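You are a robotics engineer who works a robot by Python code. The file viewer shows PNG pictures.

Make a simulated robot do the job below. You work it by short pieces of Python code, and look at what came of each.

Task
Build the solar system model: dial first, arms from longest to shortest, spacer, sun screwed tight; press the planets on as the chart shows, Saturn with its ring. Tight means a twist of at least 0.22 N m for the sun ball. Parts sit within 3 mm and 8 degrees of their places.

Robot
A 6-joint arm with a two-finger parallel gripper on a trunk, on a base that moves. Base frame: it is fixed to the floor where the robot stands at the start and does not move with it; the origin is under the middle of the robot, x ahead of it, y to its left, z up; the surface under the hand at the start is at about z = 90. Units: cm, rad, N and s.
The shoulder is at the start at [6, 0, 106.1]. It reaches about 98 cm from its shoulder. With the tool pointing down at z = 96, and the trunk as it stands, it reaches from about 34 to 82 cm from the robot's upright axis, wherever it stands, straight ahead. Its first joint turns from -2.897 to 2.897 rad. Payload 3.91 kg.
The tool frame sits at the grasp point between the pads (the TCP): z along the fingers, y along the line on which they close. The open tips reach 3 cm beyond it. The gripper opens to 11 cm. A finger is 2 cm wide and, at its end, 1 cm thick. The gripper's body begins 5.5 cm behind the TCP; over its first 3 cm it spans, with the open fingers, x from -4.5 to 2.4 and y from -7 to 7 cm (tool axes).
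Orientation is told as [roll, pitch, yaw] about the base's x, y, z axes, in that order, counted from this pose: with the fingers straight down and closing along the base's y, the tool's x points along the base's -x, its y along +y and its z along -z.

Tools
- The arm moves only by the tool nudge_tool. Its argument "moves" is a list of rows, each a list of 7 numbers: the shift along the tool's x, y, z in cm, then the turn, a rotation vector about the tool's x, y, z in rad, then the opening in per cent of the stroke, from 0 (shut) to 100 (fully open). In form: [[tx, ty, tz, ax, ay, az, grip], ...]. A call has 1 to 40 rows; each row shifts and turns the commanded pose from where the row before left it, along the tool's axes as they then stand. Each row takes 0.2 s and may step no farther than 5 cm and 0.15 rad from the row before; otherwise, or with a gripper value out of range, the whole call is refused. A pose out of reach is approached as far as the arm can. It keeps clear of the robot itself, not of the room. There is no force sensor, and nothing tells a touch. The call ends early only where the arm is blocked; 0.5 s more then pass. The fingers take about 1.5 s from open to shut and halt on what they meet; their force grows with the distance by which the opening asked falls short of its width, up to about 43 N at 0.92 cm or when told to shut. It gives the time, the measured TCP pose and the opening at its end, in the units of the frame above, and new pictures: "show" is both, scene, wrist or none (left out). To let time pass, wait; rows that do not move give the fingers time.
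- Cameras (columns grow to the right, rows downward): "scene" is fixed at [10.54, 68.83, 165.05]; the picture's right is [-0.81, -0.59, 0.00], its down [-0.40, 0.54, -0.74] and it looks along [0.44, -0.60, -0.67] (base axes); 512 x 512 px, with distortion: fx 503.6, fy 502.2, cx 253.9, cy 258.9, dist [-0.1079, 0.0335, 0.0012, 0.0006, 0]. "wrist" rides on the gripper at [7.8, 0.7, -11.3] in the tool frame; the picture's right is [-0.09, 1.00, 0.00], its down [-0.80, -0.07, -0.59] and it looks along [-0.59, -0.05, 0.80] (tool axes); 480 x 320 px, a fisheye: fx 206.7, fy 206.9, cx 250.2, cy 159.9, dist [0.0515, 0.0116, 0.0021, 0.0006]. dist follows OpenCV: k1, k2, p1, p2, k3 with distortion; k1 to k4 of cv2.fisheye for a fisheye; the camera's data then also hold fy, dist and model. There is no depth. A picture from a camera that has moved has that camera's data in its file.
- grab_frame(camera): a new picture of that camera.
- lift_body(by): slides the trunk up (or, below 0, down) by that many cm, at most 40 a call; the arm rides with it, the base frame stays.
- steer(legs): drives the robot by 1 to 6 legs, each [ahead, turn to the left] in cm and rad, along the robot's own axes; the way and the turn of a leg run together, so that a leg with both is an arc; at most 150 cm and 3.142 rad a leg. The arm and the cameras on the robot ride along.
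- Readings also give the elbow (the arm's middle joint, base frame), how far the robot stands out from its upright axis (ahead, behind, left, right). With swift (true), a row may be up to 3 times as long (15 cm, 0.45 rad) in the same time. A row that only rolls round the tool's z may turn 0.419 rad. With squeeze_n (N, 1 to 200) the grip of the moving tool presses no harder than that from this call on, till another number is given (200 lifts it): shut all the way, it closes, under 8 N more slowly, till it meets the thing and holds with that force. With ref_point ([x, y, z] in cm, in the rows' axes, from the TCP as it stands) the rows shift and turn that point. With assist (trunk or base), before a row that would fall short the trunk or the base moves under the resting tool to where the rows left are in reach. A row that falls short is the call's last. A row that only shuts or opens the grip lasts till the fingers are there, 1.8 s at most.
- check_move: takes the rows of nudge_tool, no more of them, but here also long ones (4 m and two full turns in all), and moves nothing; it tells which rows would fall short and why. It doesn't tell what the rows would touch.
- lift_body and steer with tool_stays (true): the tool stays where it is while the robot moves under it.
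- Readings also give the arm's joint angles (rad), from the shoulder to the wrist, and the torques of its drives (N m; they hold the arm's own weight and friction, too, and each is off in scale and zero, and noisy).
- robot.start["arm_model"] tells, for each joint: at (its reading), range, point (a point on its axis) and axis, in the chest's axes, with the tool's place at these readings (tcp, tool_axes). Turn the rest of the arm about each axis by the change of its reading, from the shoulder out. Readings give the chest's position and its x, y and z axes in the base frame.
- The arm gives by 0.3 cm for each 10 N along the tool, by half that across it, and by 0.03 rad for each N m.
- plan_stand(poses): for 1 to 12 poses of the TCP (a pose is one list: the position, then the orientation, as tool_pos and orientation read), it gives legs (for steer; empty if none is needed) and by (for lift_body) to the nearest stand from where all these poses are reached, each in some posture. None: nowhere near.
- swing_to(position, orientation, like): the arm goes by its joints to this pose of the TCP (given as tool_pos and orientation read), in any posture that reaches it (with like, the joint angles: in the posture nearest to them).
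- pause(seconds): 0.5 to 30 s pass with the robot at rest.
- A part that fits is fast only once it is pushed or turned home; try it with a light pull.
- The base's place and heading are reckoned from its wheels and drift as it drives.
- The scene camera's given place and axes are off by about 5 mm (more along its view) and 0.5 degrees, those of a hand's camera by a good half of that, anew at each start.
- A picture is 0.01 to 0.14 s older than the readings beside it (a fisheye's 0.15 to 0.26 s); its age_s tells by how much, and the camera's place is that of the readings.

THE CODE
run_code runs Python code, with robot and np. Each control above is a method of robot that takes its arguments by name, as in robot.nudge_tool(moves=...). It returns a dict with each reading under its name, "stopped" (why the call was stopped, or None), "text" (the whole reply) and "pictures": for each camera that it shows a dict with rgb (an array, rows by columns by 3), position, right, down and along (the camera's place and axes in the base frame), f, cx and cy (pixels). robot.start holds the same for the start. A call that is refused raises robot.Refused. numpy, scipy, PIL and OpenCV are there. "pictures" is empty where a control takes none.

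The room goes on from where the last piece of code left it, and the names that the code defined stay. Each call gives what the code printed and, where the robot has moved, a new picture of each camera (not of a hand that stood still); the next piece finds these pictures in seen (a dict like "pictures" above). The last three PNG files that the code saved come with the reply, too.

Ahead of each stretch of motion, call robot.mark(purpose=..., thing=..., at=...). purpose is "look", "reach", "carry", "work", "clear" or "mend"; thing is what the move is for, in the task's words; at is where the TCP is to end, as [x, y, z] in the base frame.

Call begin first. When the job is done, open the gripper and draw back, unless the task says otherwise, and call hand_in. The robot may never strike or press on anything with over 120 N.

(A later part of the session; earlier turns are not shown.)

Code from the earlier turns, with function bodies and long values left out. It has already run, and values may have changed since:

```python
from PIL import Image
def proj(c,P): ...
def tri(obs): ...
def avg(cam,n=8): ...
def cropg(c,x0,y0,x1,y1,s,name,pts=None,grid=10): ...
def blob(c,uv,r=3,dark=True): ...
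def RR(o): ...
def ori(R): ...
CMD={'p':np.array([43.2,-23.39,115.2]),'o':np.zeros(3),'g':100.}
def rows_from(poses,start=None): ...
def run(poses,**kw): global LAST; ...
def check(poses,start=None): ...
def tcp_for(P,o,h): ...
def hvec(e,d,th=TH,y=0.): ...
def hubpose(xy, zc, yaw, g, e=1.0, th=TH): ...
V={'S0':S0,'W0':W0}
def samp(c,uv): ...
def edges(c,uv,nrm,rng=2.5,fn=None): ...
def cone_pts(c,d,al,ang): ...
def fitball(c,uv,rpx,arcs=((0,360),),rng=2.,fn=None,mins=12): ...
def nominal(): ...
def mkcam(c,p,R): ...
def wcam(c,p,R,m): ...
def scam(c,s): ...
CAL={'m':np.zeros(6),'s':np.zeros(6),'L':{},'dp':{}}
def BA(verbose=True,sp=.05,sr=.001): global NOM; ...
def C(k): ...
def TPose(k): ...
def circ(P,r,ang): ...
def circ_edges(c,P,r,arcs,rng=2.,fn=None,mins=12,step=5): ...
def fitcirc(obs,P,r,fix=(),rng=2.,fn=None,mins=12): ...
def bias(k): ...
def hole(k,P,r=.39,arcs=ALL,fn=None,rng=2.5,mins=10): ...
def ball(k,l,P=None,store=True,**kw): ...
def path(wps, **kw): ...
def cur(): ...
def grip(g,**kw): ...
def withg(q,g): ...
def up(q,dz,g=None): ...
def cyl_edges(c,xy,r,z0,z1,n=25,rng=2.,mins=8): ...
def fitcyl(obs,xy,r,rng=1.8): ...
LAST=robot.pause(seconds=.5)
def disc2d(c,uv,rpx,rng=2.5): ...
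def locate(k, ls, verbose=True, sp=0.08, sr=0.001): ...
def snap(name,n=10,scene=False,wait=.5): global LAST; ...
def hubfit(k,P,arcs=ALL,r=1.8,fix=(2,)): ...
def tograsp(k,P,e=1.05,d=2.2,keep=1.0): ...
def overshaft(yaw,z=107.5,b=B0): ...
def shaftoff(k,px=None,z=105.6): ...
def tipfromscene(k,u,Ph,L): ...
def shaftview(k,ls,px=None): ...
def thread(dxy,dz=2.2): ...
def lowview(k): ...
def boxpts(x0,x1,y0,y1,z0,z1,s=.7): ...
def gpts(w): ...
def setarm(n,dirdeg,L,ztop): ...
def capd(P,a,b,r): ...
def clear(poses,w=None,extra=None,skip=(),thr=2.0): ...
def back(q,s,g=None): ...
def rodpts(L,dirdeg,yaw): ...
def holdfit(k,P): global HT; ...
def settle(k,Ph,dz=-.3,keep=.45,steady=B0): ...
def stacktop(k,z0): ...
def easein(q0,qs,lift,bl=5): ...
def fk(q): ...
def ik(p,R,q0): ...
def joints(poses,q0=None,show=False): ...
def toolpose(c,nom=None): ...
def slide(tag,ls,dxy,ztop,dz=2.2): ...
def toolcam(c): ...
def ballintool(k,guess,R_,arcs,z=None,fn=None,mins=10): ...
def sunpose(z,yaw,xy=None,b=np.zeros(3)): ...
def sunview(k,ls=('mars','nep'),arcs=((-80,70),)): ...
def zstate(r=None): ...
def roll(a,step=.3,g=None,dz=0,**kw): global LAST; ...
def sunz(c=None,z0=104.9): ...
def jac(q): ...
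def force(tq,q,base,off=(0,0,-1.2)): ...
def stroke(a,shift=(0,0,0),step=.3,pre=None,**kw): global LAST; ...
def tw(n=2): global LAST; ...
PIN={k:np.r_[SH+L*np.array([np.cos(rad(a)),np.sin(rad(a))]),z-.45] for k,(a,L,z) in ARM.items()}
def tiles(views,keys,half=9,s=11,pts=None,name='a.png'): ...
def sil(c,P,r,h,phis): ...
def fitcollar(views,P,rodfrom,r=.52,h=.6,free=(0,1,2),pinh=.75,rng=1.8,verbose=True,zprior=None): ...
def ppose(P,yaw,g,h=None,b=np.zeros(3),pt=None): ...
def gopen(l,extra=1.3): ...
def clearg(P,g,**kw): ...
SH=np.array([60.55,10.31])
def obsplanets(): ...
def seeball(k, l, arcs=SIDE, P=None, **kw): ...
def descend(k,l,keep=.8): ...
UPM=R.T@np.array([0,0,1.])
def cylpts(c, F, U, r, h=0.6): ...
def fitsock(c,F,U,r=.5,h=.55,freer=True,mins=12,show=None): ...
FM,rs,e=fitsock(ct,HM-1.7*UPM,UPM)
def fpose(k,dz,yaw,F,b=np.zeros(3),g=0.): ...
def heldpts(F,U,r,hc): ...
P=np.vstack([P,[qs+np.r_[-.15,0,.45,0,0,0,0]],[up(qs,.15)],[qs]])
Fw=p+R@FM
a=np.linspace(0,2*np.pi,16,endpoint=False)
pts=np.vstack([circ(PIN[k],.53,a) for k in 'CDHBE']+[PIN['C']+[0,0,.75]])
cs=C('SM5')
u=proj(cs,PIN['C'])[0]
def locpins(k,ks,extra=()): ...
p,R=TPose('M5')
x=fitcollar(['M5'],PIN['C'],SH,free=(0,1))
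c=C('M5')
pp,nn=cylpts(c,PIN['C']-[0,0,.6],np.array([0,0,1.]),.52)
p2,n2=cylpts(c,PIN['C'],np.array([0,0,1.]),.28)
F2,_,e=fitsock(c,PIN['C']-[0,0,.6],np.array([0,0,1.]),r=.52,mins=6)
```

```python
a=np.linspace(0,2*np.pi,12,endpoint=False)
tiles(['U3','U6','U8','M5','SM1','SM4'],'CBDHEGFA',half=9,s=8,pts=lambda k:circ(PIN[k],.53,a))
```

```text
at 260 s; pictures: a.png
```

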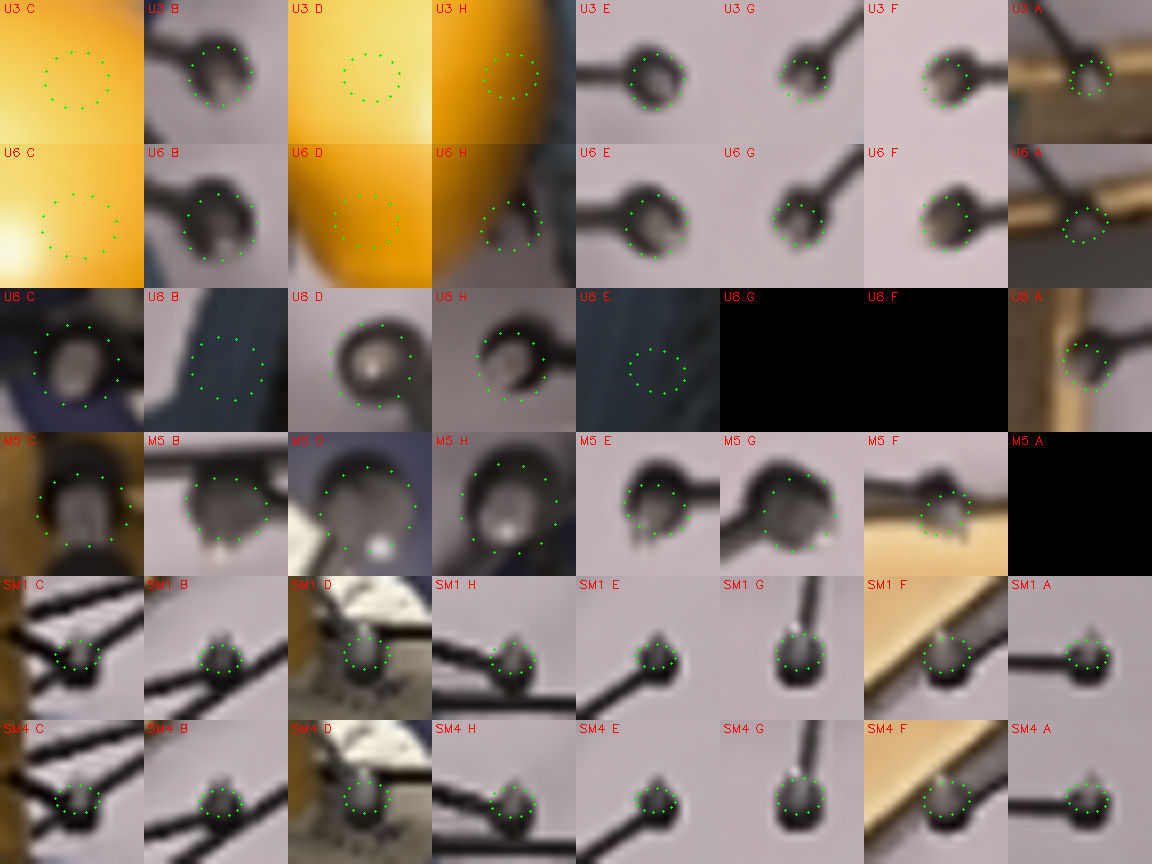

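```python
ZS={k:94.5+1.1*i for i,k in enumerate('AFGEHDBC')}
VW={'C':['M5'],'B':['U3','U6','M5','SM1'],'D':['U8','M5','SM1'],'H':['U8','M5','SM1'],'E':['U3','U6','M5','SM1'],'G':['U3','U6','M5','SM1'],'F':['U3','U6','SM1'],'A':['U3','SM1']}
PINold={k:v.copy() for k,v in PIN.items()}
for k in PIN:
    x=fitcollar(VW[k],np.r_[PIN[k][:2],ZS[k]],SH,free=(0,1)); PIN[k]=x[:3]; print(k,x[:3].round(2),(x[:3]-PINold[k]).round(2),np.linalg.norm(x[:2]-SH).round(2))
obsplanets()
p,R=TPose('M5'); d=p+R@FM-PIN['C']; print(d.round(2))
robot.mark(purpose='work',thing='Mercury',at=[55.9,10.4,105.9])
q=cur(); q[0]+=-d[0]-.08; q[1]+=-d[1]; TQ0=np.array(LAST['joint torques'])
run([up(q,-.2),up(q,-.45),up(q,-.7)]); snap('M6'); locpins('M6','DHBEG'); p,R=TPose('M6'); print('foot-pin',(p+R@FM-PIN['C']).round(2),zstate(),LAST['joint torques'])
c=C('M6'); pp,nn=cylpts(c,PIN['C']-[0,0,.6],np.array([0,0,1.]),.52); p3,_=cylpts(toolcam(V['M6']),FM,UPM,.52)
cropg(V['M6'],230,100,270,152,16,'b.png',np.vstack([pp,p3]));
```

```text
U3 11 [ 0.1 -0.3]; SM1 20 [-0.   0.2]; 
A [41.95 -1.73 94.5 ] [-0.05 -0.03  0.02] 22.15
U3 20 [0. 0.]; U6 22 [-0.1  0.1]; SM1 17 [-0.3 -0.3]; 
F [64.63 29.63 95.6 ] [-0.01  0.01 -0.08] 19.75
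U3 19 [ 0.2 -0. ]; U6 21 [-0.1  0.1]; M5 26 [-0. -0.]; SM1 26 [-0.1  0. ]; 
G [51.75 24.02 96.7 ] [ 0.02 -0.   -0.02] 16.29
U3 21 [-0.1 -0.2]; U6 21 [-0.3 -0.3]; M5 24 [-0.1 -0.3]; SM1 20 [0.1 0.3]; 
E [59.01 -2.14 97.8 ] [-0.01  0.01  0.09] 12.55
U8 22 [ 0.2 -0.3]; M5 20 [-0.3  0.1]; SM1 19 [-0.1 -0.3]; 
H [50.74  8.29 98.9 ] [-0.03  0.04 -0.04] 10.01
U8 29 [ 0.2 -0.1]; M5 16 [-0.6 -0.4]; SM1 21 [ 0.  -0.1]; 
D [ 53.64  14.2  100.  ] [0.08 0.04 0.05] 7.93
U3 22 [ 0.1 -0.2]; U6 22 [-0.2 -0.2]; M5 23 [-0.1 -0.5]; SM1 16 [0.3 0.6]; 
B [ 57.72   5.1  101.1 ] [-0.01  0.    0.06] 5.93
M5 20 [0. 0.]; 
C [ 56.54  10.47 102.2 ] [-0.05  0.01 -0.05] 4.02
[-0.08  0.05  1.42]
t 260.4 pos [55.7, 10.53, 106.65] err [-0.2   0.14  0.18] oerr [ 0.002 -0.004 -0.002] w 1.43 tq [-0.09, -14.49, 0.2, -6.88, -0.08, 0.04, 0.04]
D [-0.07  0.01]; H [-0.05  0.06]; B [-0.08  0.06]; E [-0.13  0.07]; G [0.   0.01]; 
M6 dp [ 0.02 -0.02  0.07] res [ 0.2  0.2 -0.1 -0.  -0.1 -0.1  0.2  0.1 -0.1 -0.2] true-cmd [-0.14  0.13  0.17] [ 0.001 -0.004  0.   ]
foot-pin [-0.11  0.02  0.67] (106.61, 0.13, -14.12, 0.02) [-0.06, -14.12, 0.32, -7.09, 0.04, 0.18, 0.02]
at 261 s; pictures: scene, wrist, b.png
```

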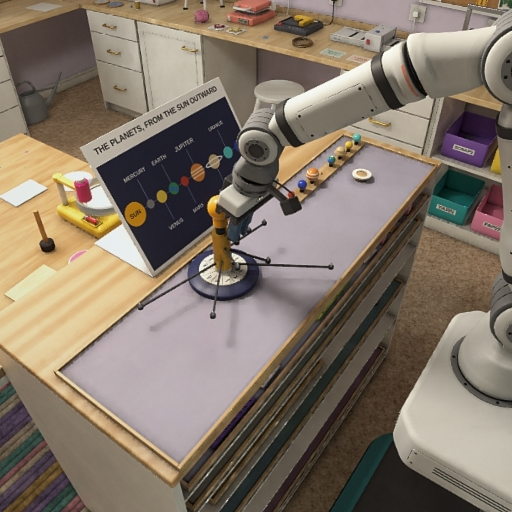

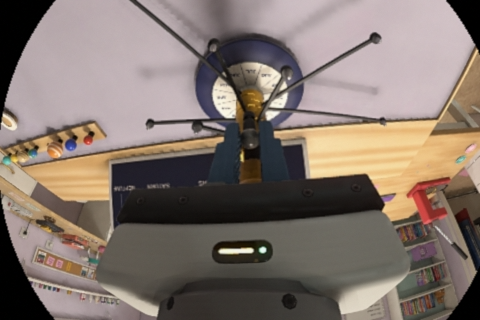

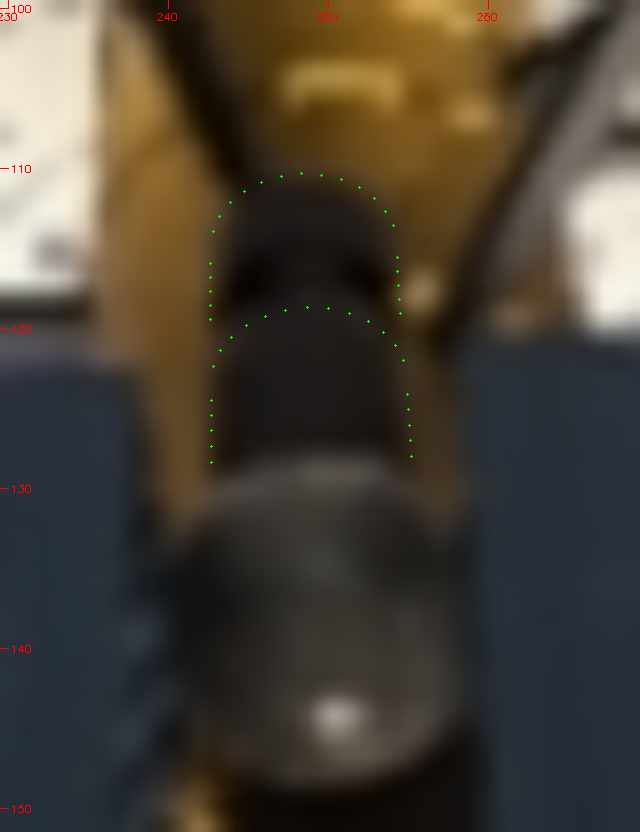

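```python
def st(F=None,k=None):
    r=LAST; pf,Rf=fk(r['joint angles'])[:2]; p=(pf*1.4+np.array(r['tool_pos']))/2.4
    print('   meas-cmd',(p-CMD['p']).round(2),'foot-pin',(p+RR(r['orientation'])@F-PIN[k]).round(2) if F is not None else '','force',force(r['joint torques'],np.array(r['joint angles']),TQ0)[0],'w',r['width'])
TQ0=np.mean([TQ0,LAST['joint torques'],[-0.09,-14.49,0.2,-6.88,-0.08,0.04,0.04]],0)
q=cur(); q[0]+=.1; q[1]-=.02
run([up(q,-.08),up(q,-.25),up(q,-.4)]); st(FM,'C')
run([up(q,-.55),up(q,-.7)]); st(FM,'C')
snap('M7'); st(FM,'C'); locpins('M7','DHBEG'); p,R=TPose('M7'); print('foot-pin',(p+R@FM-PIN['C']).round(2))
c=C('M7'); pp,nn=cylpts(c,PIN['C']-[0,0,.6],np.array([0,0,1.]),.52); p3,_=cylpts(toolcam(V['M7']),FM,UPM,.52)
cropg(V['M7'],230,100,270,152,16,'b.png',np.vstack([pp,p3]));
```

```text
t 261.8 pos [55.88, 10.46, 106.0] err [-0.12  0.09 -0.07] oerr [ 0.    -0.002 -0.002] w 1.43 tq [-0.37, -14.8, 0.34, -7.53, 0.01, -0.14, 0.05]
   meas-cmd [-0.14  0.14 -0.05] foot-pin [-0.01  0.01  0.05] force [0.3 0.6 0.6] w 1.43
t 262.5 pos [56.0, 10.63, 105.91] err [-0.    0.26  0.14] oerr [-0.001 -0.002 -0.002] w 1.43 tq [-0.66, -13.08, 0.27, -7.37, 0.17, -0.69, 0.02]
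   meas-cmd [-0.02  0.22  0.14] foot-pin [ 0.11  0.08 -0.06] force [ 3.4  2.2 -3.2] w 1.43
   meas-cmd [-0.02  0.22  0.14] foot-pin [ 0.11  0.08 -0.06] force [ 2.4  2.  -1.9] w 1.43
D [0.03 0.03]; H [0.06 0.09]; B [0.02 0.11]; E [-0.03  0.11]; G [0.11 0.04]; 
M7 dp [-0.09 -0.05  0.08] res [ 0.2  0.2 -0.1 -0.  -0.2 -0.1  0.2  0.1 -0.1 -0.2] true-cmd [-0.1   0.15  0.22] [-0.001 -0.002  0.001]
foot-pin [0.02 0.01 0.02]
at 263 s; pictures: scene, wrist, b.png
```

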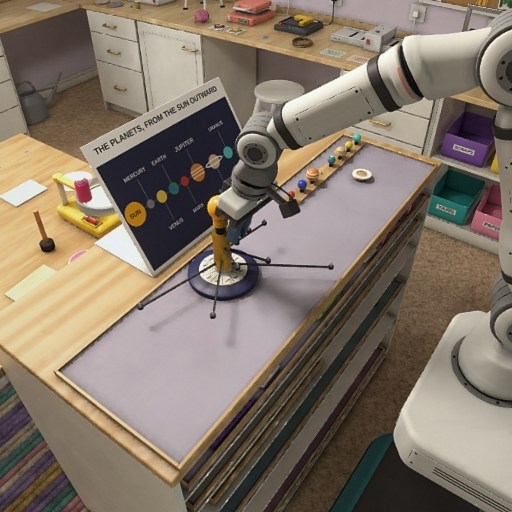

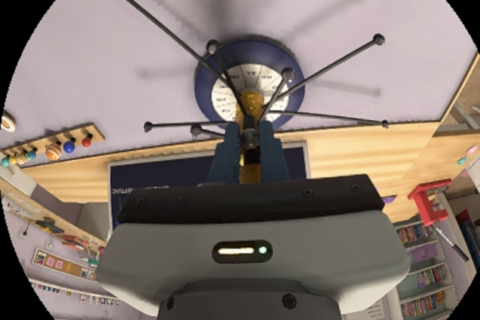

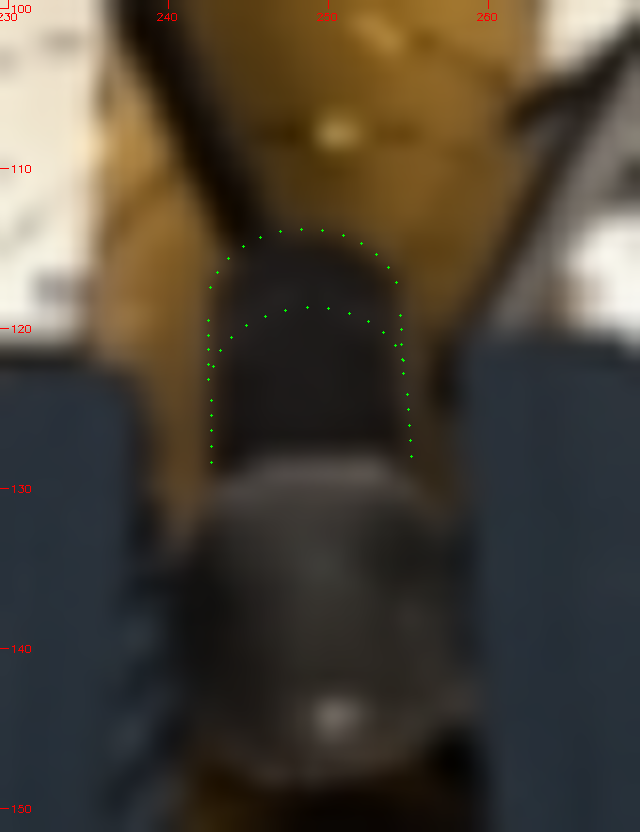

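```python
q=cur(); q[0]-=.03; q[1]-=.05
run([up(q,-.1),up(q,-.2)]); st(FM,'C')
run([up(q,-.3),up(q,-.4)]); st(FM,'C')
snap('M8'); st(FM,'C'); locpins('M8','DHBEG'); p,R=TPose('M8'); print('foot-pin',(p+R@FM-PIN['C']).round(2))
ims=[cropg(V[k],230,100,270,152,10,None,None) for k in('M7','M8')]; Image.fromarray(np.hstack(ims)).save('a.png')
```

```text
t 263.6 pos [55.99, 10.61, 105.9] err [0.02 0.29 0.33] oerr [ 0.003 -0.006 -0.002] w 1.43 tq [-0.56, -11.56, 0.49, -5.25, 0.08, 0.07, 0.0]
   meas-cmd [-0.02  0.22  0.32] foot-pin [ 0.09  0.05 -0.07] force [ 0.8  0.9 -5.9] w 1.43
t 264.2 pos [55.98, 10.62, 105.9] err [0.01 0.3  0.53] oerr [ 0.002 -0.008 -0.001] w 1.43 tq [0.48, -9.4, 0.33, -3.61, 0.14, 0.69, -0.05]
   meas-cmd [-0.01  0.27  0.48] foot-pin [ 0.1   0.09 -0.11] force [-0.8 -0.3 -9.2] w 1.43
   meas-cmd [-0.03  0.2   0.5 ] foot-pin [ 0.1   0.03 -0.09] force [-0.8 -0.4 -8.8] w 1.43
D [-0.02  0.01]; H [0.01 0.07]; B [-0.04  0.09]; E [-0.12  0.11]; G [ 0.08 -0.  ]; 
M8 dp [-0.05 -0.02  0.11] res [ 0.2  0.2 -0.1 -0.  -0.2 -0.2  0.2  0.2 -0.1 -0.2] true-cmd [-0.09  0.19  0.6 ] [ 0.002 -0.01   0.   ]
foot-pin [0.04 0.02 0.01]
at 265 s; pictures: scene, wrist, a.png
```

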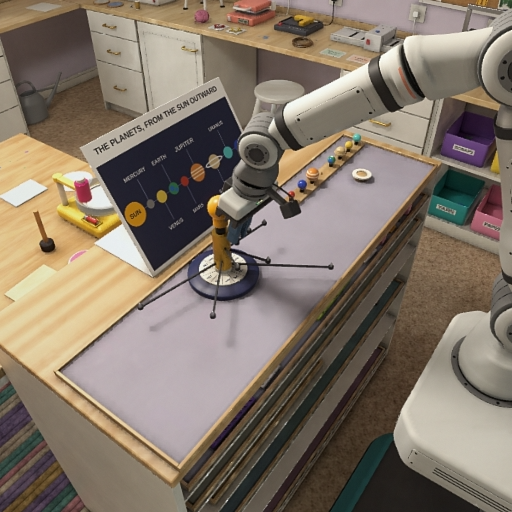

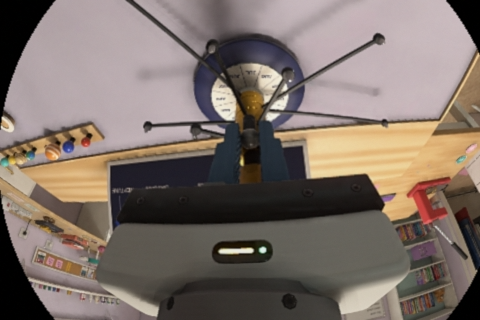

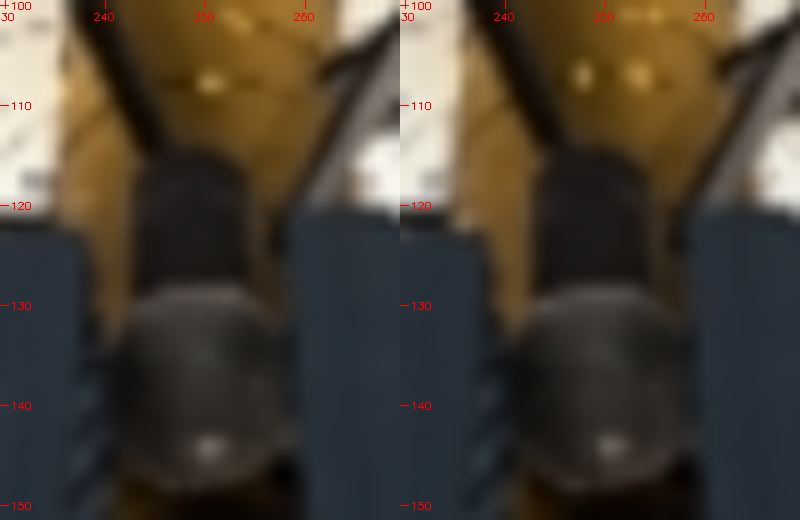

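```python
q=cur()
run([up(q,-.12),up(q,-.25)]); st(FM,'C')
snap('M9'); locpins('M9','DHBEG'); p,R=TPose('M9'); print('foot-pin',(p+R@FM-PIN['C']).round(2)); st(FM,'C')
ims=[cropg(V[k],230,100,270,152,10,None,None) for k in('M7','M8','M9')]; Image.fromarray(np.hstack(ims)).save('a.png')
```

```text
t 265.2 pos [55.98, 10.62, 105.89] err [0.01 0.3  0.77] oerr [ 0.002 -0.01  -0.001] w 1.43 tq [-0.5, -7.08, 0.13, -2.6, 0.18, 0.31, 0.07]
   meas-cmd [0.01 0.26 0.73] foot-pin [ 0.14  0.09 -0.11] force [  1.9   1.1 -14.4] w 1.43
D [0.   0.04]; H [0.03 0.12]; B [-0.05  0.14]; E [-0.1   0.16]; G [0.09 0.03]; 
M9 dp [-0.07 -0.06  0.12] res [ 0.2  0.1 -0.1 -0.  -0.2 -0.1  0.2  0.2 -0.1 -0.2] true-cmd [-0.08  0.2   0.85] [ 0.002 -0.011  0.   ]
foot-pin [0.05 0.02 0.01]
   meas-cmd [0.01 0.26 0.73] foot-pin [ 0.14  0.09 -0.11] force [  0.9   1.2 -13.2] w 1.43
at 266 s; pictures: scene, wrist, a.png
```

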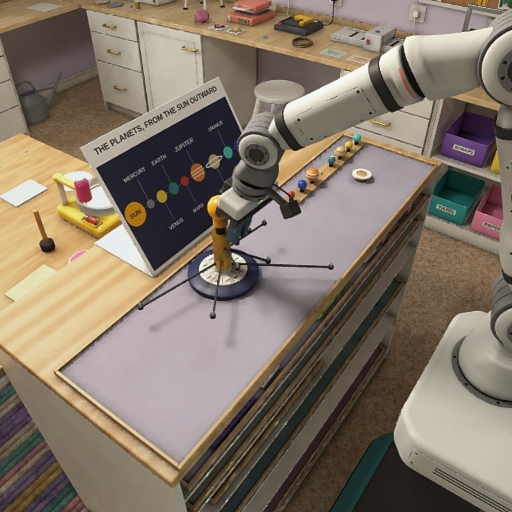

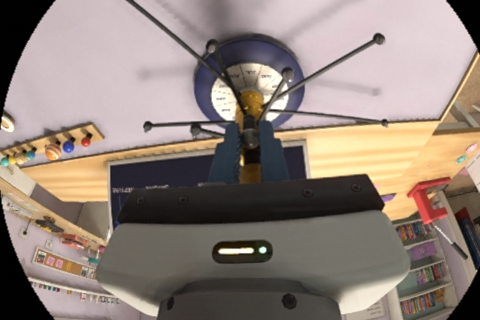

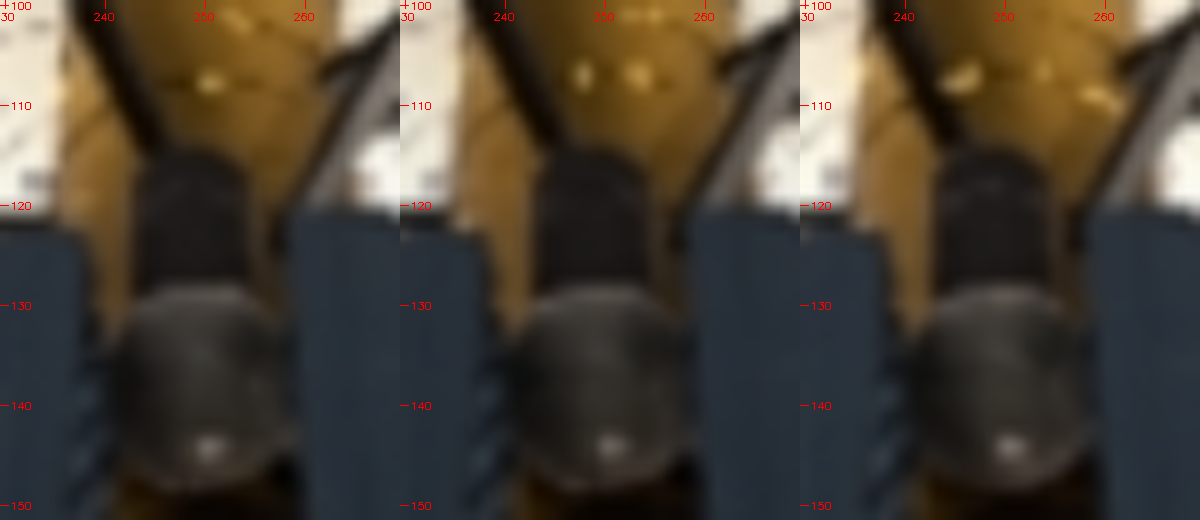

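```python
q=cur(); q[2]=105.95
run([up(q,-.4),q]); st(FM,'C')
run([q,up(q,.1),up(q,.3),up(q,.55)],squeeze_n=2); st(FM,'C')
snap('M10'); locpins('M10','DHBEG'); p,R=TPose('M10'); print('foot-pin',(p+R@FM-PIN['C']).round(2)); st(FM,'C')
ims=[cropg(V[k],230,100,270,152,10,None,None) for k in('M6','M9','M10')]; Image.fromarray(np.hstack(ims)).save('a.png')
```

```text
t 266.5 pos [56.0, 10.6, 105.9] err [ 0.03  0.28 -0.05] oerr [ 0.004 -0.006 -0.001] w 1.43 tq [1.66, -14.74, 0.4, -7.57, -0.46, 0.23, -0.04]
   meas-cmd [-0.03  0.18 -0.03] foot-pin [ 0.08  0.02 -0.05] force [-0.3 -3.3  1.4] w 1.43
t 267.8 pos [55.94, 10.43, 106.58] err [-0.03  0.11  0.08] oerr [-0.001 -0.001  0.003] w 1.52 tq [0.35, -14.77, 0.34, -7.81, 0.03, -0.19, -0.03]
   meas-cmd [-0.04  0.16  0.07] foot-pin [ 0.05 -0.03  0.59] force [0.7 0.2 0.8] w 1.52
D [-0.01  0.04]; H [0.01 0.09]; B [-0.07  0.11]; E [-0.07  0.08]; G [0.05 0.04]; 
M10 dp [-0.03 -0.05  0.07] res [ 0.2  0.1 -0.1 -0.1 -0.2  0.2  0.2 -0.  -0.1 -0.2] true-cmd [-0.05  0.15  0.12] [-0.    -0.001  0.005]
foot-pin [ 0.04 -0.03  0.65]
   meas-cmd [-0.04  0.16  0.06] foot-pin [ 0.05 -0.03  0.59] force [0.9 0.  0.3] w 1.52
at 268 s; pictures: scene, wrist, a.png
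```

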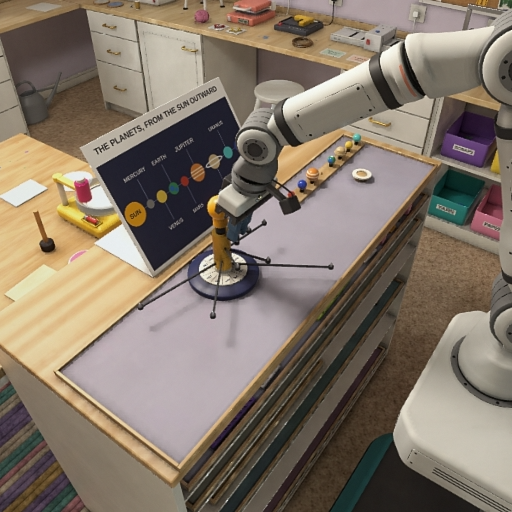

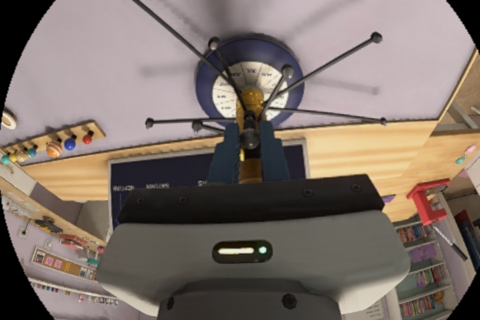

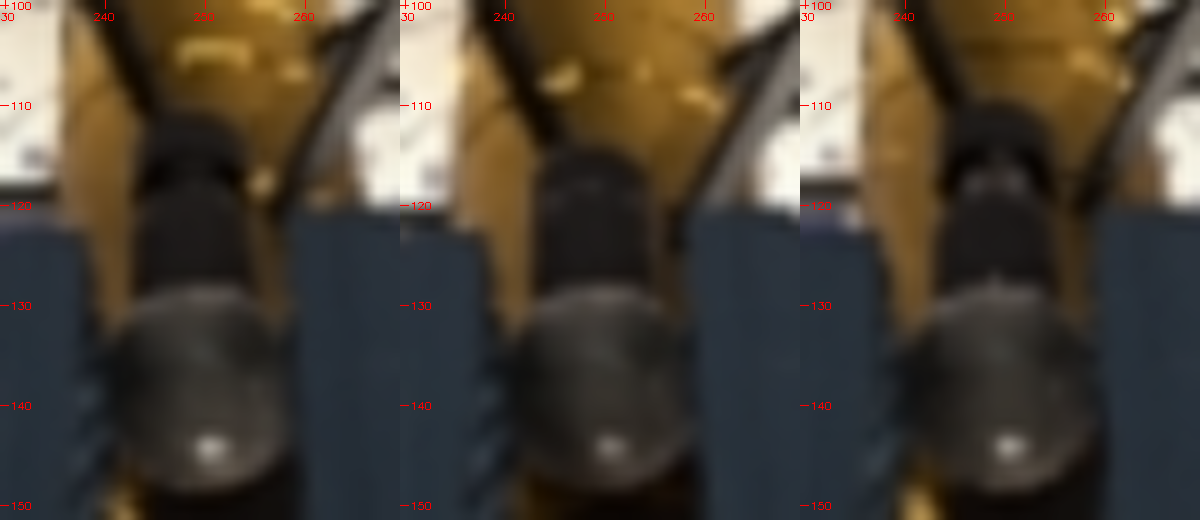

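```python
robot.mark(purpose='work',thing='Mercury',at=[55.9,10.4,105.9])
q=cur(); run([q,q,up(q,.3),up(q,.7),up(q,.95)],squeeze_n=40); st(FM,'C')
snap('M11',n=16); locpins('M11','DHBEG'); ct=toolcam(V['M11']); F2,rs,e=fitsock(ct,FM,UPM,mins=5); p,R=TPose('M11'); print('foot-pin',(p+R@FM-PIN['C']).round(2))
def enh(k,x0,y0,x1,y1,s,gain=2.6):
    im=np.clip(V[k]['rgbf']*gain,0,255).astype(np.uint8); return cropg(im,x0,y0,x1,y1,s,None,None,grid=5)
Image.fromarray(np.hstack([enh(k,238,100,262,135,13) for k in('M5','M9','M10','M11')])).save('a.png')
```

```text
t 269.7 pos [55.97, 10.48, 107.39] err [-0.    0.16 -0.06] oerr [ 0.    -0.001  0.001] w 1.33 tq [-0.2, -14.82, 0.33, -7.96, -0.12, -0.09, 0.04]
   meas-cmd [-0.03  0.17 -0.02] foot-pin [ 0.06 -0.01  1.46] force [ 0.3 -0.1  1.4] w 1.33
D [-0.04 -0.  ]; H [-0.    0.07]; B [-0.08  0.09]; E [-0.11  0.12]; G [ 0.05 -0.  ]; 
M11 dp [-0.03 -0.02  0.12] res [ 0.2  0.2 -0.1 -0.1 -0.1  0.   0.1  0.1 -0.1 -0.2] true-cmd [-0.03  0.24  0.13] [-0.001  0.     0.005]
foot [0.35 0.   3.81] moved [-0. -0.] r 0.519 n 22 res 0.08
foot-pin [0.05 0.06 1.61]
at 270 s; pictures: scene, wrist, a.png
```

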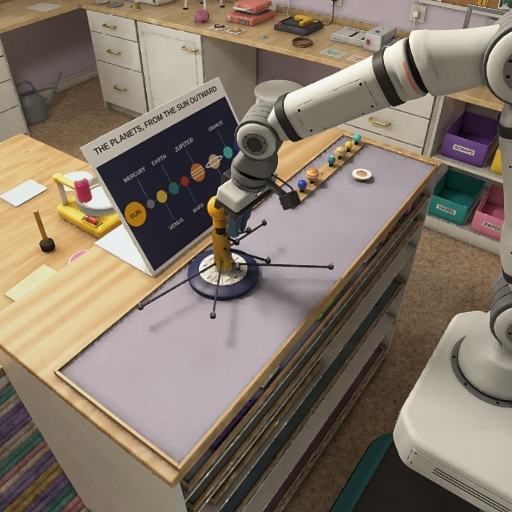

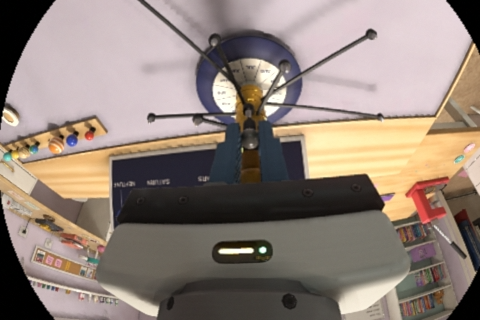

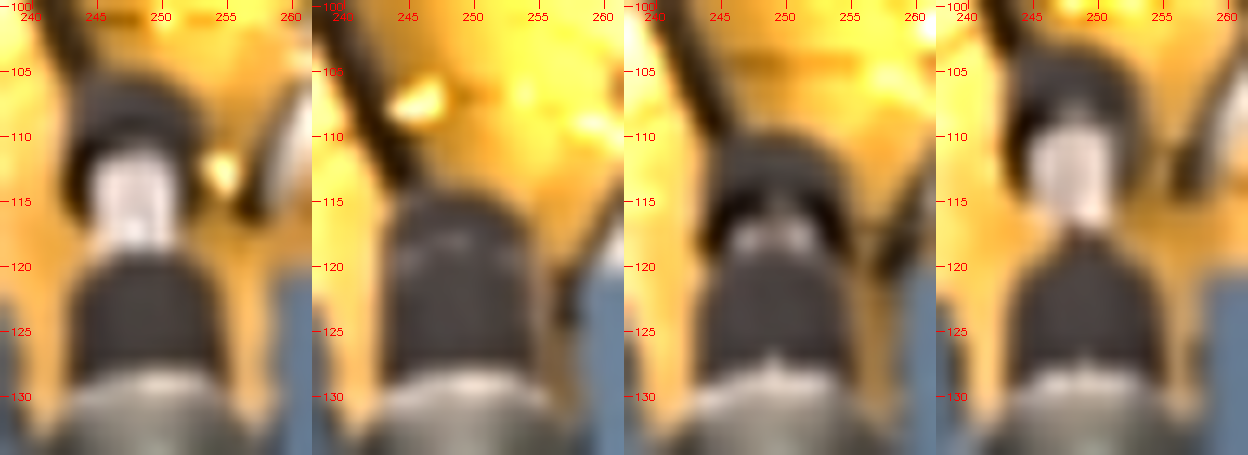

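```python
TQ0=np.array([0.,-14.6,.33,-7.6,-.03,-.05,.02])
q=cur(); q[0]-=.03; q[1]-=.0; ZC=105.9
def zq(z): x=q.copy(); x[2]=z; return x
run([zq(ZC+1.2),zq(ZC+.8),zq(ZC+.5),zq(ZC+.3)]); st(FM,'C')
for d in(.1,-.1,-.4,-.8,-1.15):
    run([zq((CMD['p'][2]+ZC+d)/2),zq(ZC+d)]); st(FM,'C')
snap('M12',n=16); locpins('M12','DHBEG'); p,R=TPose('M12'); print('foot-pin',(p+R@FM-PIN['C']).round(2)); st(FM,'C')
Image.fromarray(np.hstack([enh(k,238,100,262,150,13) for k in('M9','M12')])).save('a.png')
```

```text
t 271.3 pos [55.86, 10.54, 106.15] err [-0.08  0.22 -0.05] oerr [-0.001 -0.001  0.001] w 1.33 tq [0.12, -13.8, 0.23, -7.51, -0.06, -0.27, -0.02]
   meas-cmd [-0.07  0.19 -0.04] foot-pin [-0.01  0.    0.19] force [ 1.5  0.1 -1.7] w 1.33
t 272.0 pos [55.95, 10.54, 105.97] err [ 0.01  0.22 -0.03] oerr [-0.001 -0.001  0.001] w 1.33 tq [-0.17, -13.76, 0.17, -7.19, -0.12, -0.22, 0.09]
   meas-cmd [-0.02  0.19 -0.01] foot-pin [0.04 0.01 0.01] force [ 1.3 -0.  -2. ] w 1.33
t 272.5 pos [55.95, 10.44, 105.99] err [0.01 0.12 0.19] oerr [-0.001 -0.001  0.003] w 1.33 tq [0.02, -12.74, 0.57, -6.41, 0.01, -0.1, 0.03]
   meas-cmd [-0.01  0.13  0.1 ] foot-pin [ 0.05 -0.05 -0.07] force [ 1.1  0.3 -4. ] w 1.33
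t 273.1 pos [55.94, 10.44, 105.99] err [-0.    0.12  0.49] oerr [-0.002 -0.004  0.001] w 1.33 tq [-0.2, -9.96, 0.34, -4.28, 0.04, 0.18, 0.09]
   meas-cmd [0.02 0.14 0.41] foot-pin [ 0.09 -0.04 -0.06] force [ 1.1  0.3 -9.6] w 1.33
t 273.8 pos [55.92, 10.44, 105.98] err [-0.02  0.12  0.88] oerr [ 0.002 -0.008  0.002] w 1.33 tq [-0.37, -5.97, 0.34, -1.62, 0.2, 0.51, 0.07]
   meas-cmd [-0.01  0.19  0.74] foot-pin [ 0.08  0.02 -0.12] force [  1.3   0.8 -17.2] w 1.33
t 274.4 pos [55.92, 10.44, 105.97] err [-0.02  0.12  1.22] oerr [ 0.002 -0.011  0.001] w 1.33 tq [-0.35, -3.26, 0.45, 0.27, 0.32, 0.84, 0.08]
   meas-cmd [0.04 0.2  1.09] foot-pin [ 0.14  0.02 -0.13] force [  1.    1.  -22.2] w 1.33
D [0.04 0.02]; H [0.06 0.09]; B [0.02 0.09]; E [-0.02  0.09]; G [0.12 0.03]; 
M12 dp [-0.09 -0.04  0.08] res [ 0.2  0.2 -0.1  0.  -0.2 -0.1  0.2  0.1 -0.1 -0.2] true-cmd [-0.07  0.18  1.23] [ 0.001 -0.013  0.004]
foot-pin [0.04 0.   0.01]
   meas-cmd [0.05 0.2  1.15] foot-pin [ 0.16  0.02 -0.06] force [  0.3   1.2 -21.1] w 1.33
at 275 s; pictures: scene, wrist, a.png
```

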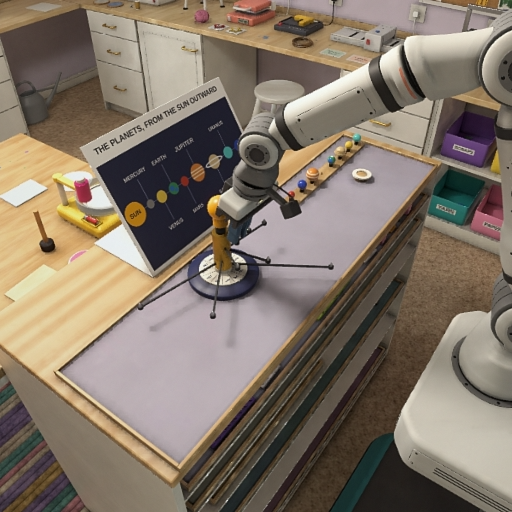

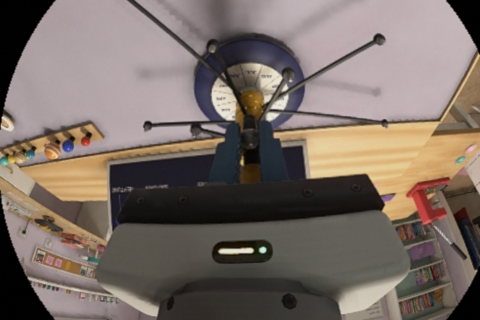

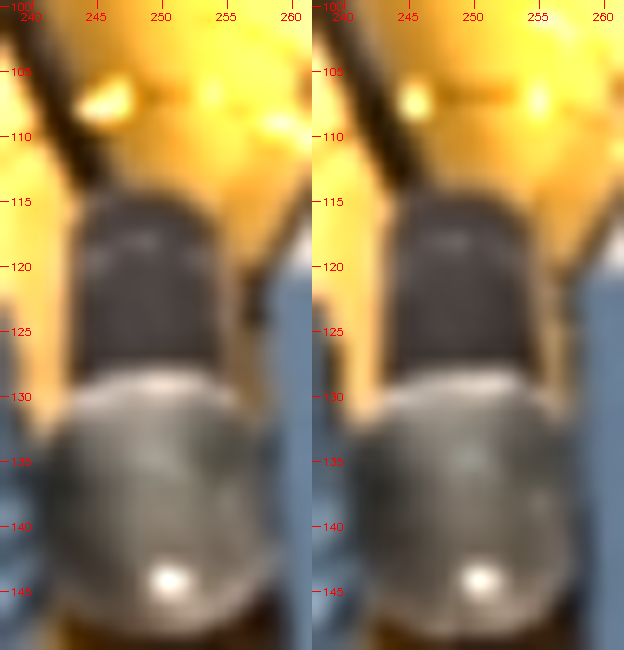

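```python
run([zq(ZC-.7),zq(ZC-.2),zq(ZC+.1)]); st(FM,'C')
run([zq(ZC+.17),zq(ZC+.24)]); st(FM,'C')
snap('M13',n=12); locpins('M13','DHBEG'); p,R=TPose('M13'); print('foot-pin',(p+R@FM-PIN['C']).round(2)); st(FM,'C')
Image.fromarray(np.hstack([enh(k,238,100,262,150,13) for k in('M12','M13')])).save('a.png')
```

```text
t 275.8 pos [55.95, 10.45, 105.99] err [ 0.01  0.13 -0.01] oerr [ 0.    -0.003  0.001] w 1.33 tq [-0.47, -15.48, 0.39, -7.75, 0.29, 0.47, -0.01]
   meas-cmd [-0.07  0.17 -0.05] foot-pin [-0.01 -0.01 -0.02] force [-3.4  1.   2.8] w 1.33
t 276.4 pos [55.86, 10.49, 106.26] err [-0.08  0.17  0.12] oerr [ 0.001 -0.001  0.005] w 1.33 tq [-0.37, -15.22, 0.42, -7.58, 0.26, -0.18, 0.0]
   meas-cmd [-0.07  0.2   0.02] foot-pin [-0.01  0.03  0.19] force [-0.2  1.6  0.4] w 1.33
D [-0.04 -0.01]; H [-0.01  0.02]; B [-0.02  0.02]; E [-0.08  0.02]; G [0.03 0.03]; 
M13 dp [0.01 0.   0.02] res [ 0.2  0.2 -0.  -0.1 -0.2 -0.1  0.1  0.1 -0.1 -0.2] true-cmd [-0.05  0.22  0.06] [-0.001 -0.     0.005]
foot-pin [0.01 0.04 0.23]
   meas-cmd [-0.07  0.21  0.02] foot-pin [-0.01  0.03  0.19] force [-0.1  1.3 -0.1] w 1.33
at 277 s; pictures: scene, wrist, a.png
```

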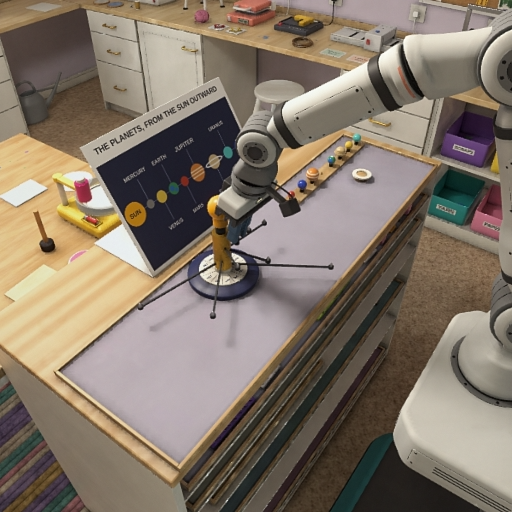

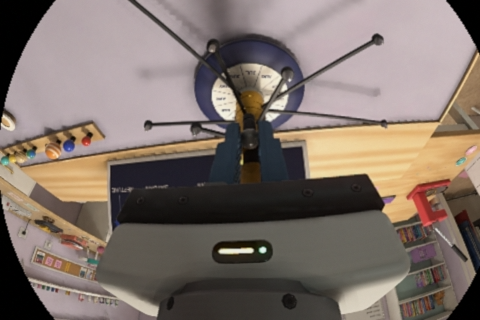

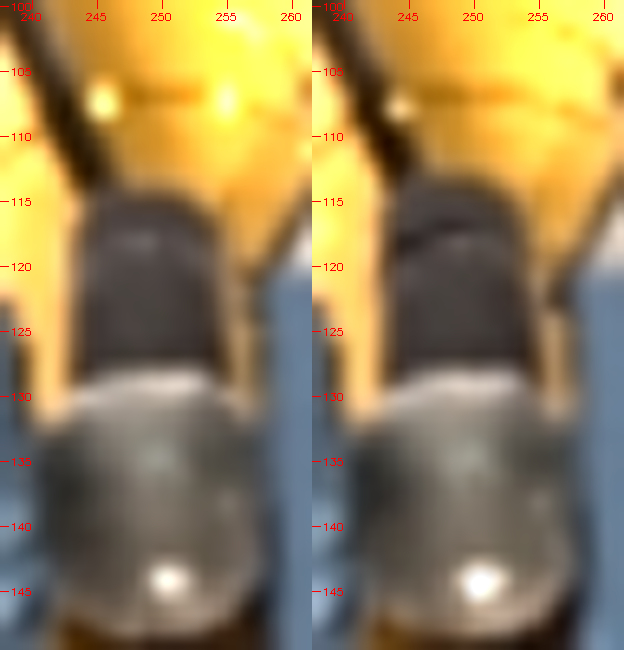

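```python
run([zq(ZC+z) for z in(.6,1.2,1.6,1.6,1.2,.7,.35,.1,-.15,-.4,-.6)]); st(FM,'C')
run([zq(ZC-.35),zq(ZC-.12),zq(ZC-.02)]); st(FM,'C')
run([zq(ZC-.02)]*4,squeeze_n=1); st(FM,'C')
snap('M14',n=12); locpins('M14','DHBEG'); p,R=TPose('M14'); print('foot-pin',(p+R@FM-PIN['C']).round(2)); st(FM,'C')
run([zq(ZC+z) for z in(.1,.25,.4,.5)]); st(FM,'C')
snap('M15',n=12); locpins('M15','DHBEG'); p,R=TPose('M15'); print('foot-pin',(p+R@FM-PIN['C']).round(2)); st(FM,'C')
Image.fromarray(np.hstack([enh(k,238,100,262,150,13) for k in('M12','M14','M15')])).save('a.png')
```

```text
t 279.2 pos [55.94, 10.6, 105.9] err [-0.    0.28  0.6 ] oerr [ 0.    -0.006  0.002] w 1.33 tq [-0.32, -8.96, 0.3, -3.63, 0.12, 0.28, 0.07]
   meas-cmd [0.01 0.26 0.54] foot-pin [ 0.09  0.08 -0.12] force [  1.    0.6 -11.4] w 1.33
t 280.0 pos [55.95, 10.59, 105.91] err [0.01 0.27 0.03] oerr [ 0.003 -0.004  0.004] w 1.33 tq [0.5, -14.52, 0.42, -6.77, 0.0, 0.57, -0.02]
   meas-cmd [-0.03  0.2   0.07] foot-pin [ 0.05  0.04 -0.02] force [-2.8 -1.   0.4] w 1.33
t 281.3 pos [55.95, 10.6, 105.91] err [0.01 0.28 0.03] oerr [-0.001  0.003  0.002] w 1.51 tq [-0.24, -14.75, 0.38, -6.89, -0.11, -0.28, 0.02]
   meas-cmd [-0.02  0.21  0.05] foot-pin [ 0.03  0.02 -0.04] force [ 1.1  0.1 -1.5] w 1.51
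D [0.   0.03]; H [0.02 0.09]; B [0.03 0.09]; E [-0.06  0.1 ]; G [0.08 0.05]; 
M14 dp [-0.05 -0.05  0.06] res [ 0.3  0.2 -0.1  0.  -0.2 -0.3  0.2  0.2 -0.1 -0.2] true-cmd [-0.05  0.17  0.11] [ 0.002 -0.005  0.005]
foot-pin [ 0.02 -0.    0.02]
   meas-cmd [-0.04  0.22  0.04] foot-pin [ 0.04  0.05 -0.05] force [-1.7 -1.4 -0.6] w 1.51
t 282.9 pos [56.02, 10.55, 106.46] err [0.08 0.23 0.06] oerr [ 0.001 -0.001  0.002] w 1.51 tq [0.19, -15.15, 0.49, -7.83, 0.05, -0.36, -0.02]
   meas-cmd [0.07 0.22 0.07] foot-pin [0.13 0.04 0.5 ] force [1.1 0.5 0.1] w 1.51
D [-0.    0.04]; H [0.02 0.08]; B [-0.05  0.09]; E [-0.06  0.08]; G [0.07 0.05]; 
M15 dp [-0.03 -0.04  0.06] res [ 0.1  0.1 -0.1 -0.1 -0.1  0.1  0.2  0.  -0.1 -0.2] true-cmd [0.02 0.2  0.18] [ 0.002 -0.003  0.005]
foot-pin [0.08 0.03 0.61]
   meas-cmd [0.07 0.22 0.13] foot-pin [0.13 0.04 0.56] force [ 1.2  0.3 -0.4] w 1.51
at 283 s; pictures: scene, wrist, a.png
```

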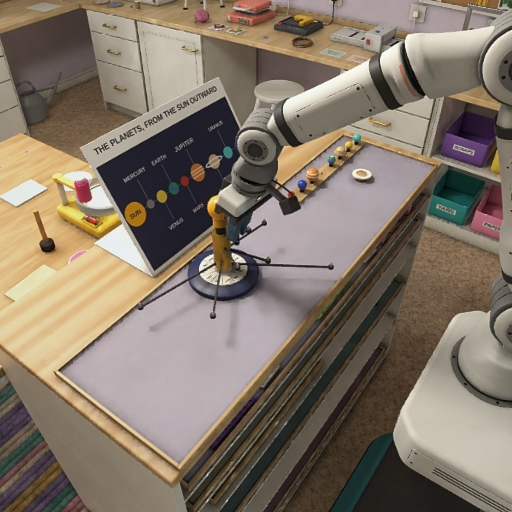

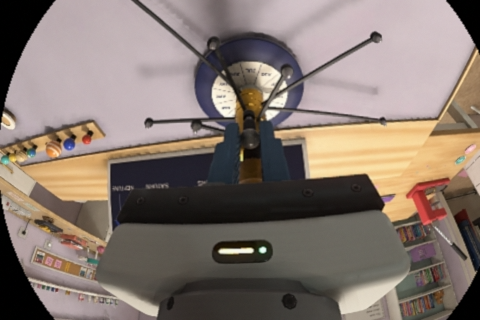

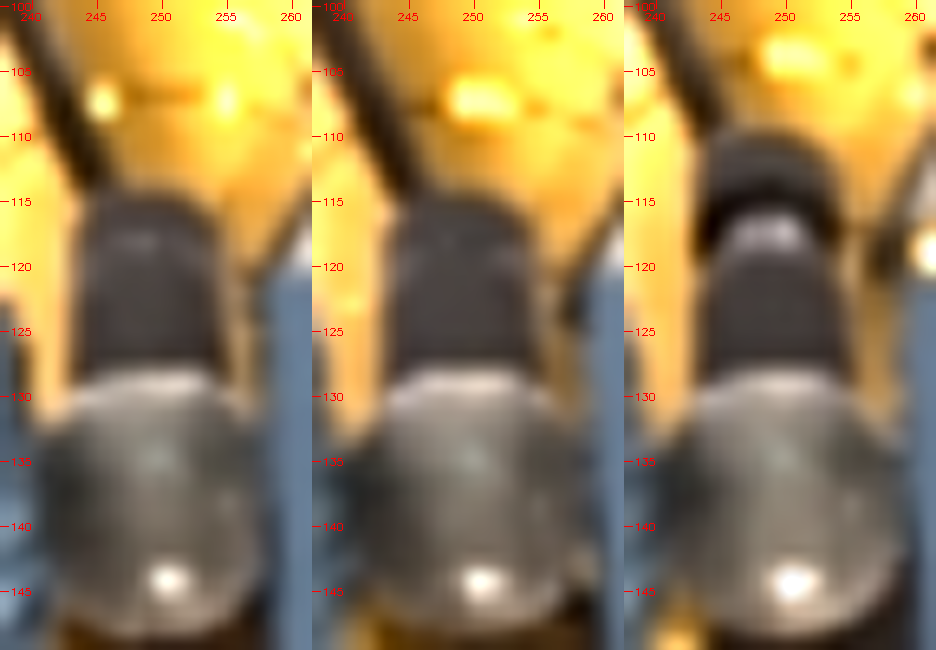

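```python
robot.mark(purpose='mend',thing='Mercury',at=[55.9,10.4,106.3])
run([zq(ZC+.38),zq(ZC+.3)]); snap('M16',n=12); locpins('M16','DHBEG'); p,R=TPose('M16'); print('foot-pin',(p+R@FM-PIN['C']).round(2)); st(FM,'C')
grip(19); snap('M17',n=12); locpins('M17','DHBEG'); p,R=TPose('M17'); print('foot-pin',(p+R@FM-PIN['C']).round(2)); st(FM,'C')
Image.fromarray(np.hstack([enh(k,236,100,264,152,13) for k in('M14','M16','M17')])).save('a.png')
```

```text
t 284.2 pos [55.78, 10.44, 105.94] err [-0.16  0.12 -0.26] oerr [ 0.001 -0.003  0.002] w 1.51 tq [0.39, -14.16, 0.35, -7.91, 0.04, -0.09, 0.02]
D [-0.1  0. ]; H [-0.06  0.06]; B [-0.14  0.09]; E [-0.18  0.11]; G [-0.01 -0.  ]; 
M16 dp [ 0.03 -0.02  0.11] res [ 0.2  0.2 -0.  -0.1 -0.2 -0.   0.2  0.1 -0.1 -0.2] true-cmd [-0.06  0.18 -0.01] [ 0.001 -0.001  0.005]
foot-pin [-0.    0.    0.22]
   meas-cmd [-0.1   0.14 -0.17] foot-pin [-0.04 -0.04  0.06] force [ 0.8 -0.   0.1] w 1.51
t 285.3 pos [55.82, 10.43, 105.94] err [-0.12  0.11 -0.26] oerr [ 0.001 -0.001  0.002] w 2.11 tq [-0.06, -14.39, 0.31, -7.88, -0.04, -0.17, 0.01]
D [-0.1 -0. ]; H [-0.07  0.07]; B [-0.11  0.08]; E [-0.19  0.1 ]; G [-0.02  0.  ]; 
M17 dp [ 0.03 -0.02  0.1 ] res [ 0.2  0.2 -0.1 -0.  -0.2 -0.2  0.2  0.2 -0.1 -0.2] true-cmd [-0.05  0.18 -0.04] [ 0.001 -0.001  0.005]
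foot-pin [0.01 0.01 0.19]
   meas-cmd [-0.1   0.14 -0.18] foot-pin [-0.03 -0.03  0.05] force [0.5 0.2 0.2] w 2.11
at 286 s; pictures: scene, wrist, a.png
```

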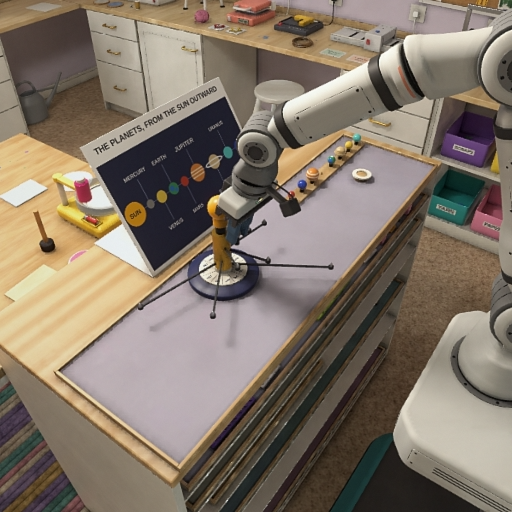

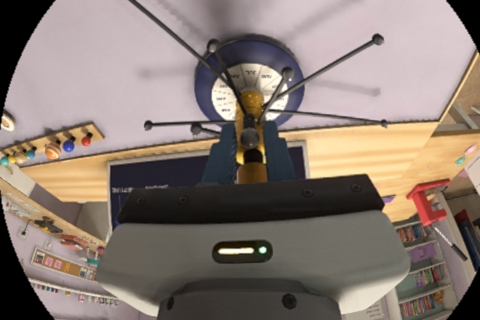

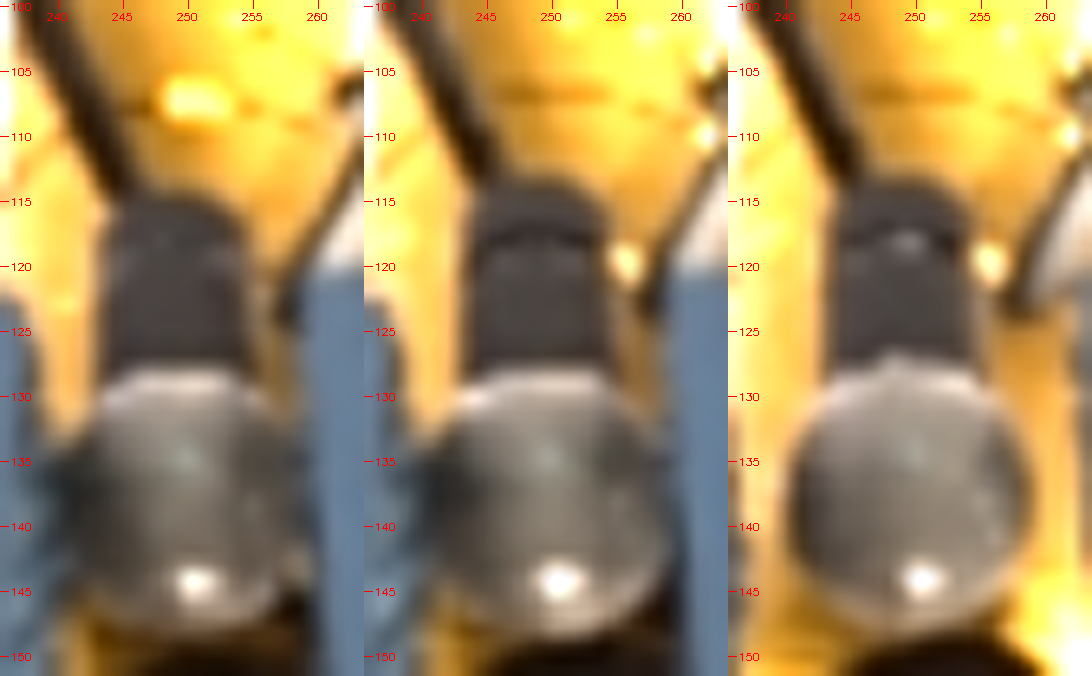

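```python
robot.mark(purpose='work',thing='Mercury',at=[55.9,10.4,105.9])
grip(0,squeeze_n=25)
run([zq(ZC+z) for z in(.7,1.25,1.55,1.55,1.2,.7,.35,.1,-.15,-.35,-.45,-.45,-.25,-.1)]); st(FM,'C')
robot.mark(purpose='clear',thing='Mercury',at=[54.5,10.4,109.5])
grip(25); snap('M18',n=12); locpins('M18','DHBEG'); p,R=TPose('M18'); print('foot-pin',(p+R@FM-PIN['C']).round(2))
c=C('M18'); uv,al=ball('M18','mer',P=PIN['C']+[0,0,1.7],store=False,arcs=((-20,60),(120,200)))
Image.fromarray(np.hstack([enh(k,236,100,264,152,13) for k in('M14','M17','M18')])).save('a.png')
```

```text
t 286.8 pos [55.89, 10.4, 106.1] err [-0.05  0.08 -0.1 ] oerr [ 0.001 -0.001  0.002] w 1.43 tq [0.03, -14.05, 0.33, -7.82, -0.09, -0.18, 0.02]
t 289.7 pos [55.88, 10.56, 106.08] err [-0.06  0.24  0.28] oerr [ 0.    -0.004  0.001] w 1.43 tq [0.03, -12.42, 0.19, -5.81, 0.16, 0.35, -0.03]
   meas-cmd [-0.07  0.2   0.22] foot-pin [0.   0.02 0.05] force [-1.   0.3 -4. ] w 1.43
t 290.7 pos [55.91, 10.5, 105.86] err [-0.03  0.18  0.06] oerr [-0.001 -0.002  0.005] w 2.75 tq [0.03, -14.39, 0.25, -7.54, -0.11, -0.28, 0.06]
D [-0.07  0.  ]; H [-0.03  0.06]; B [-0.08  0.09]; E [-0.11  0.08]; G [-0.01 -0.01]; 
M18 dp [ 0.   -0.03  0.09] res [ 0.2  0.2 -0.1 -0.1 -0.2 -0.1  0.2  0.1 -0.1 -0.1] true-cmd [-0.05  0.2   0.16] [-0.001 -0.002  0.006]
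foot-pin [ 0.01  0.01 -0.01]
M18 mer [249.38 139.56] d [0.33 1.87] r 0.757 25 0.2
at 291 s; pictures: scene, wrist, a.png
```

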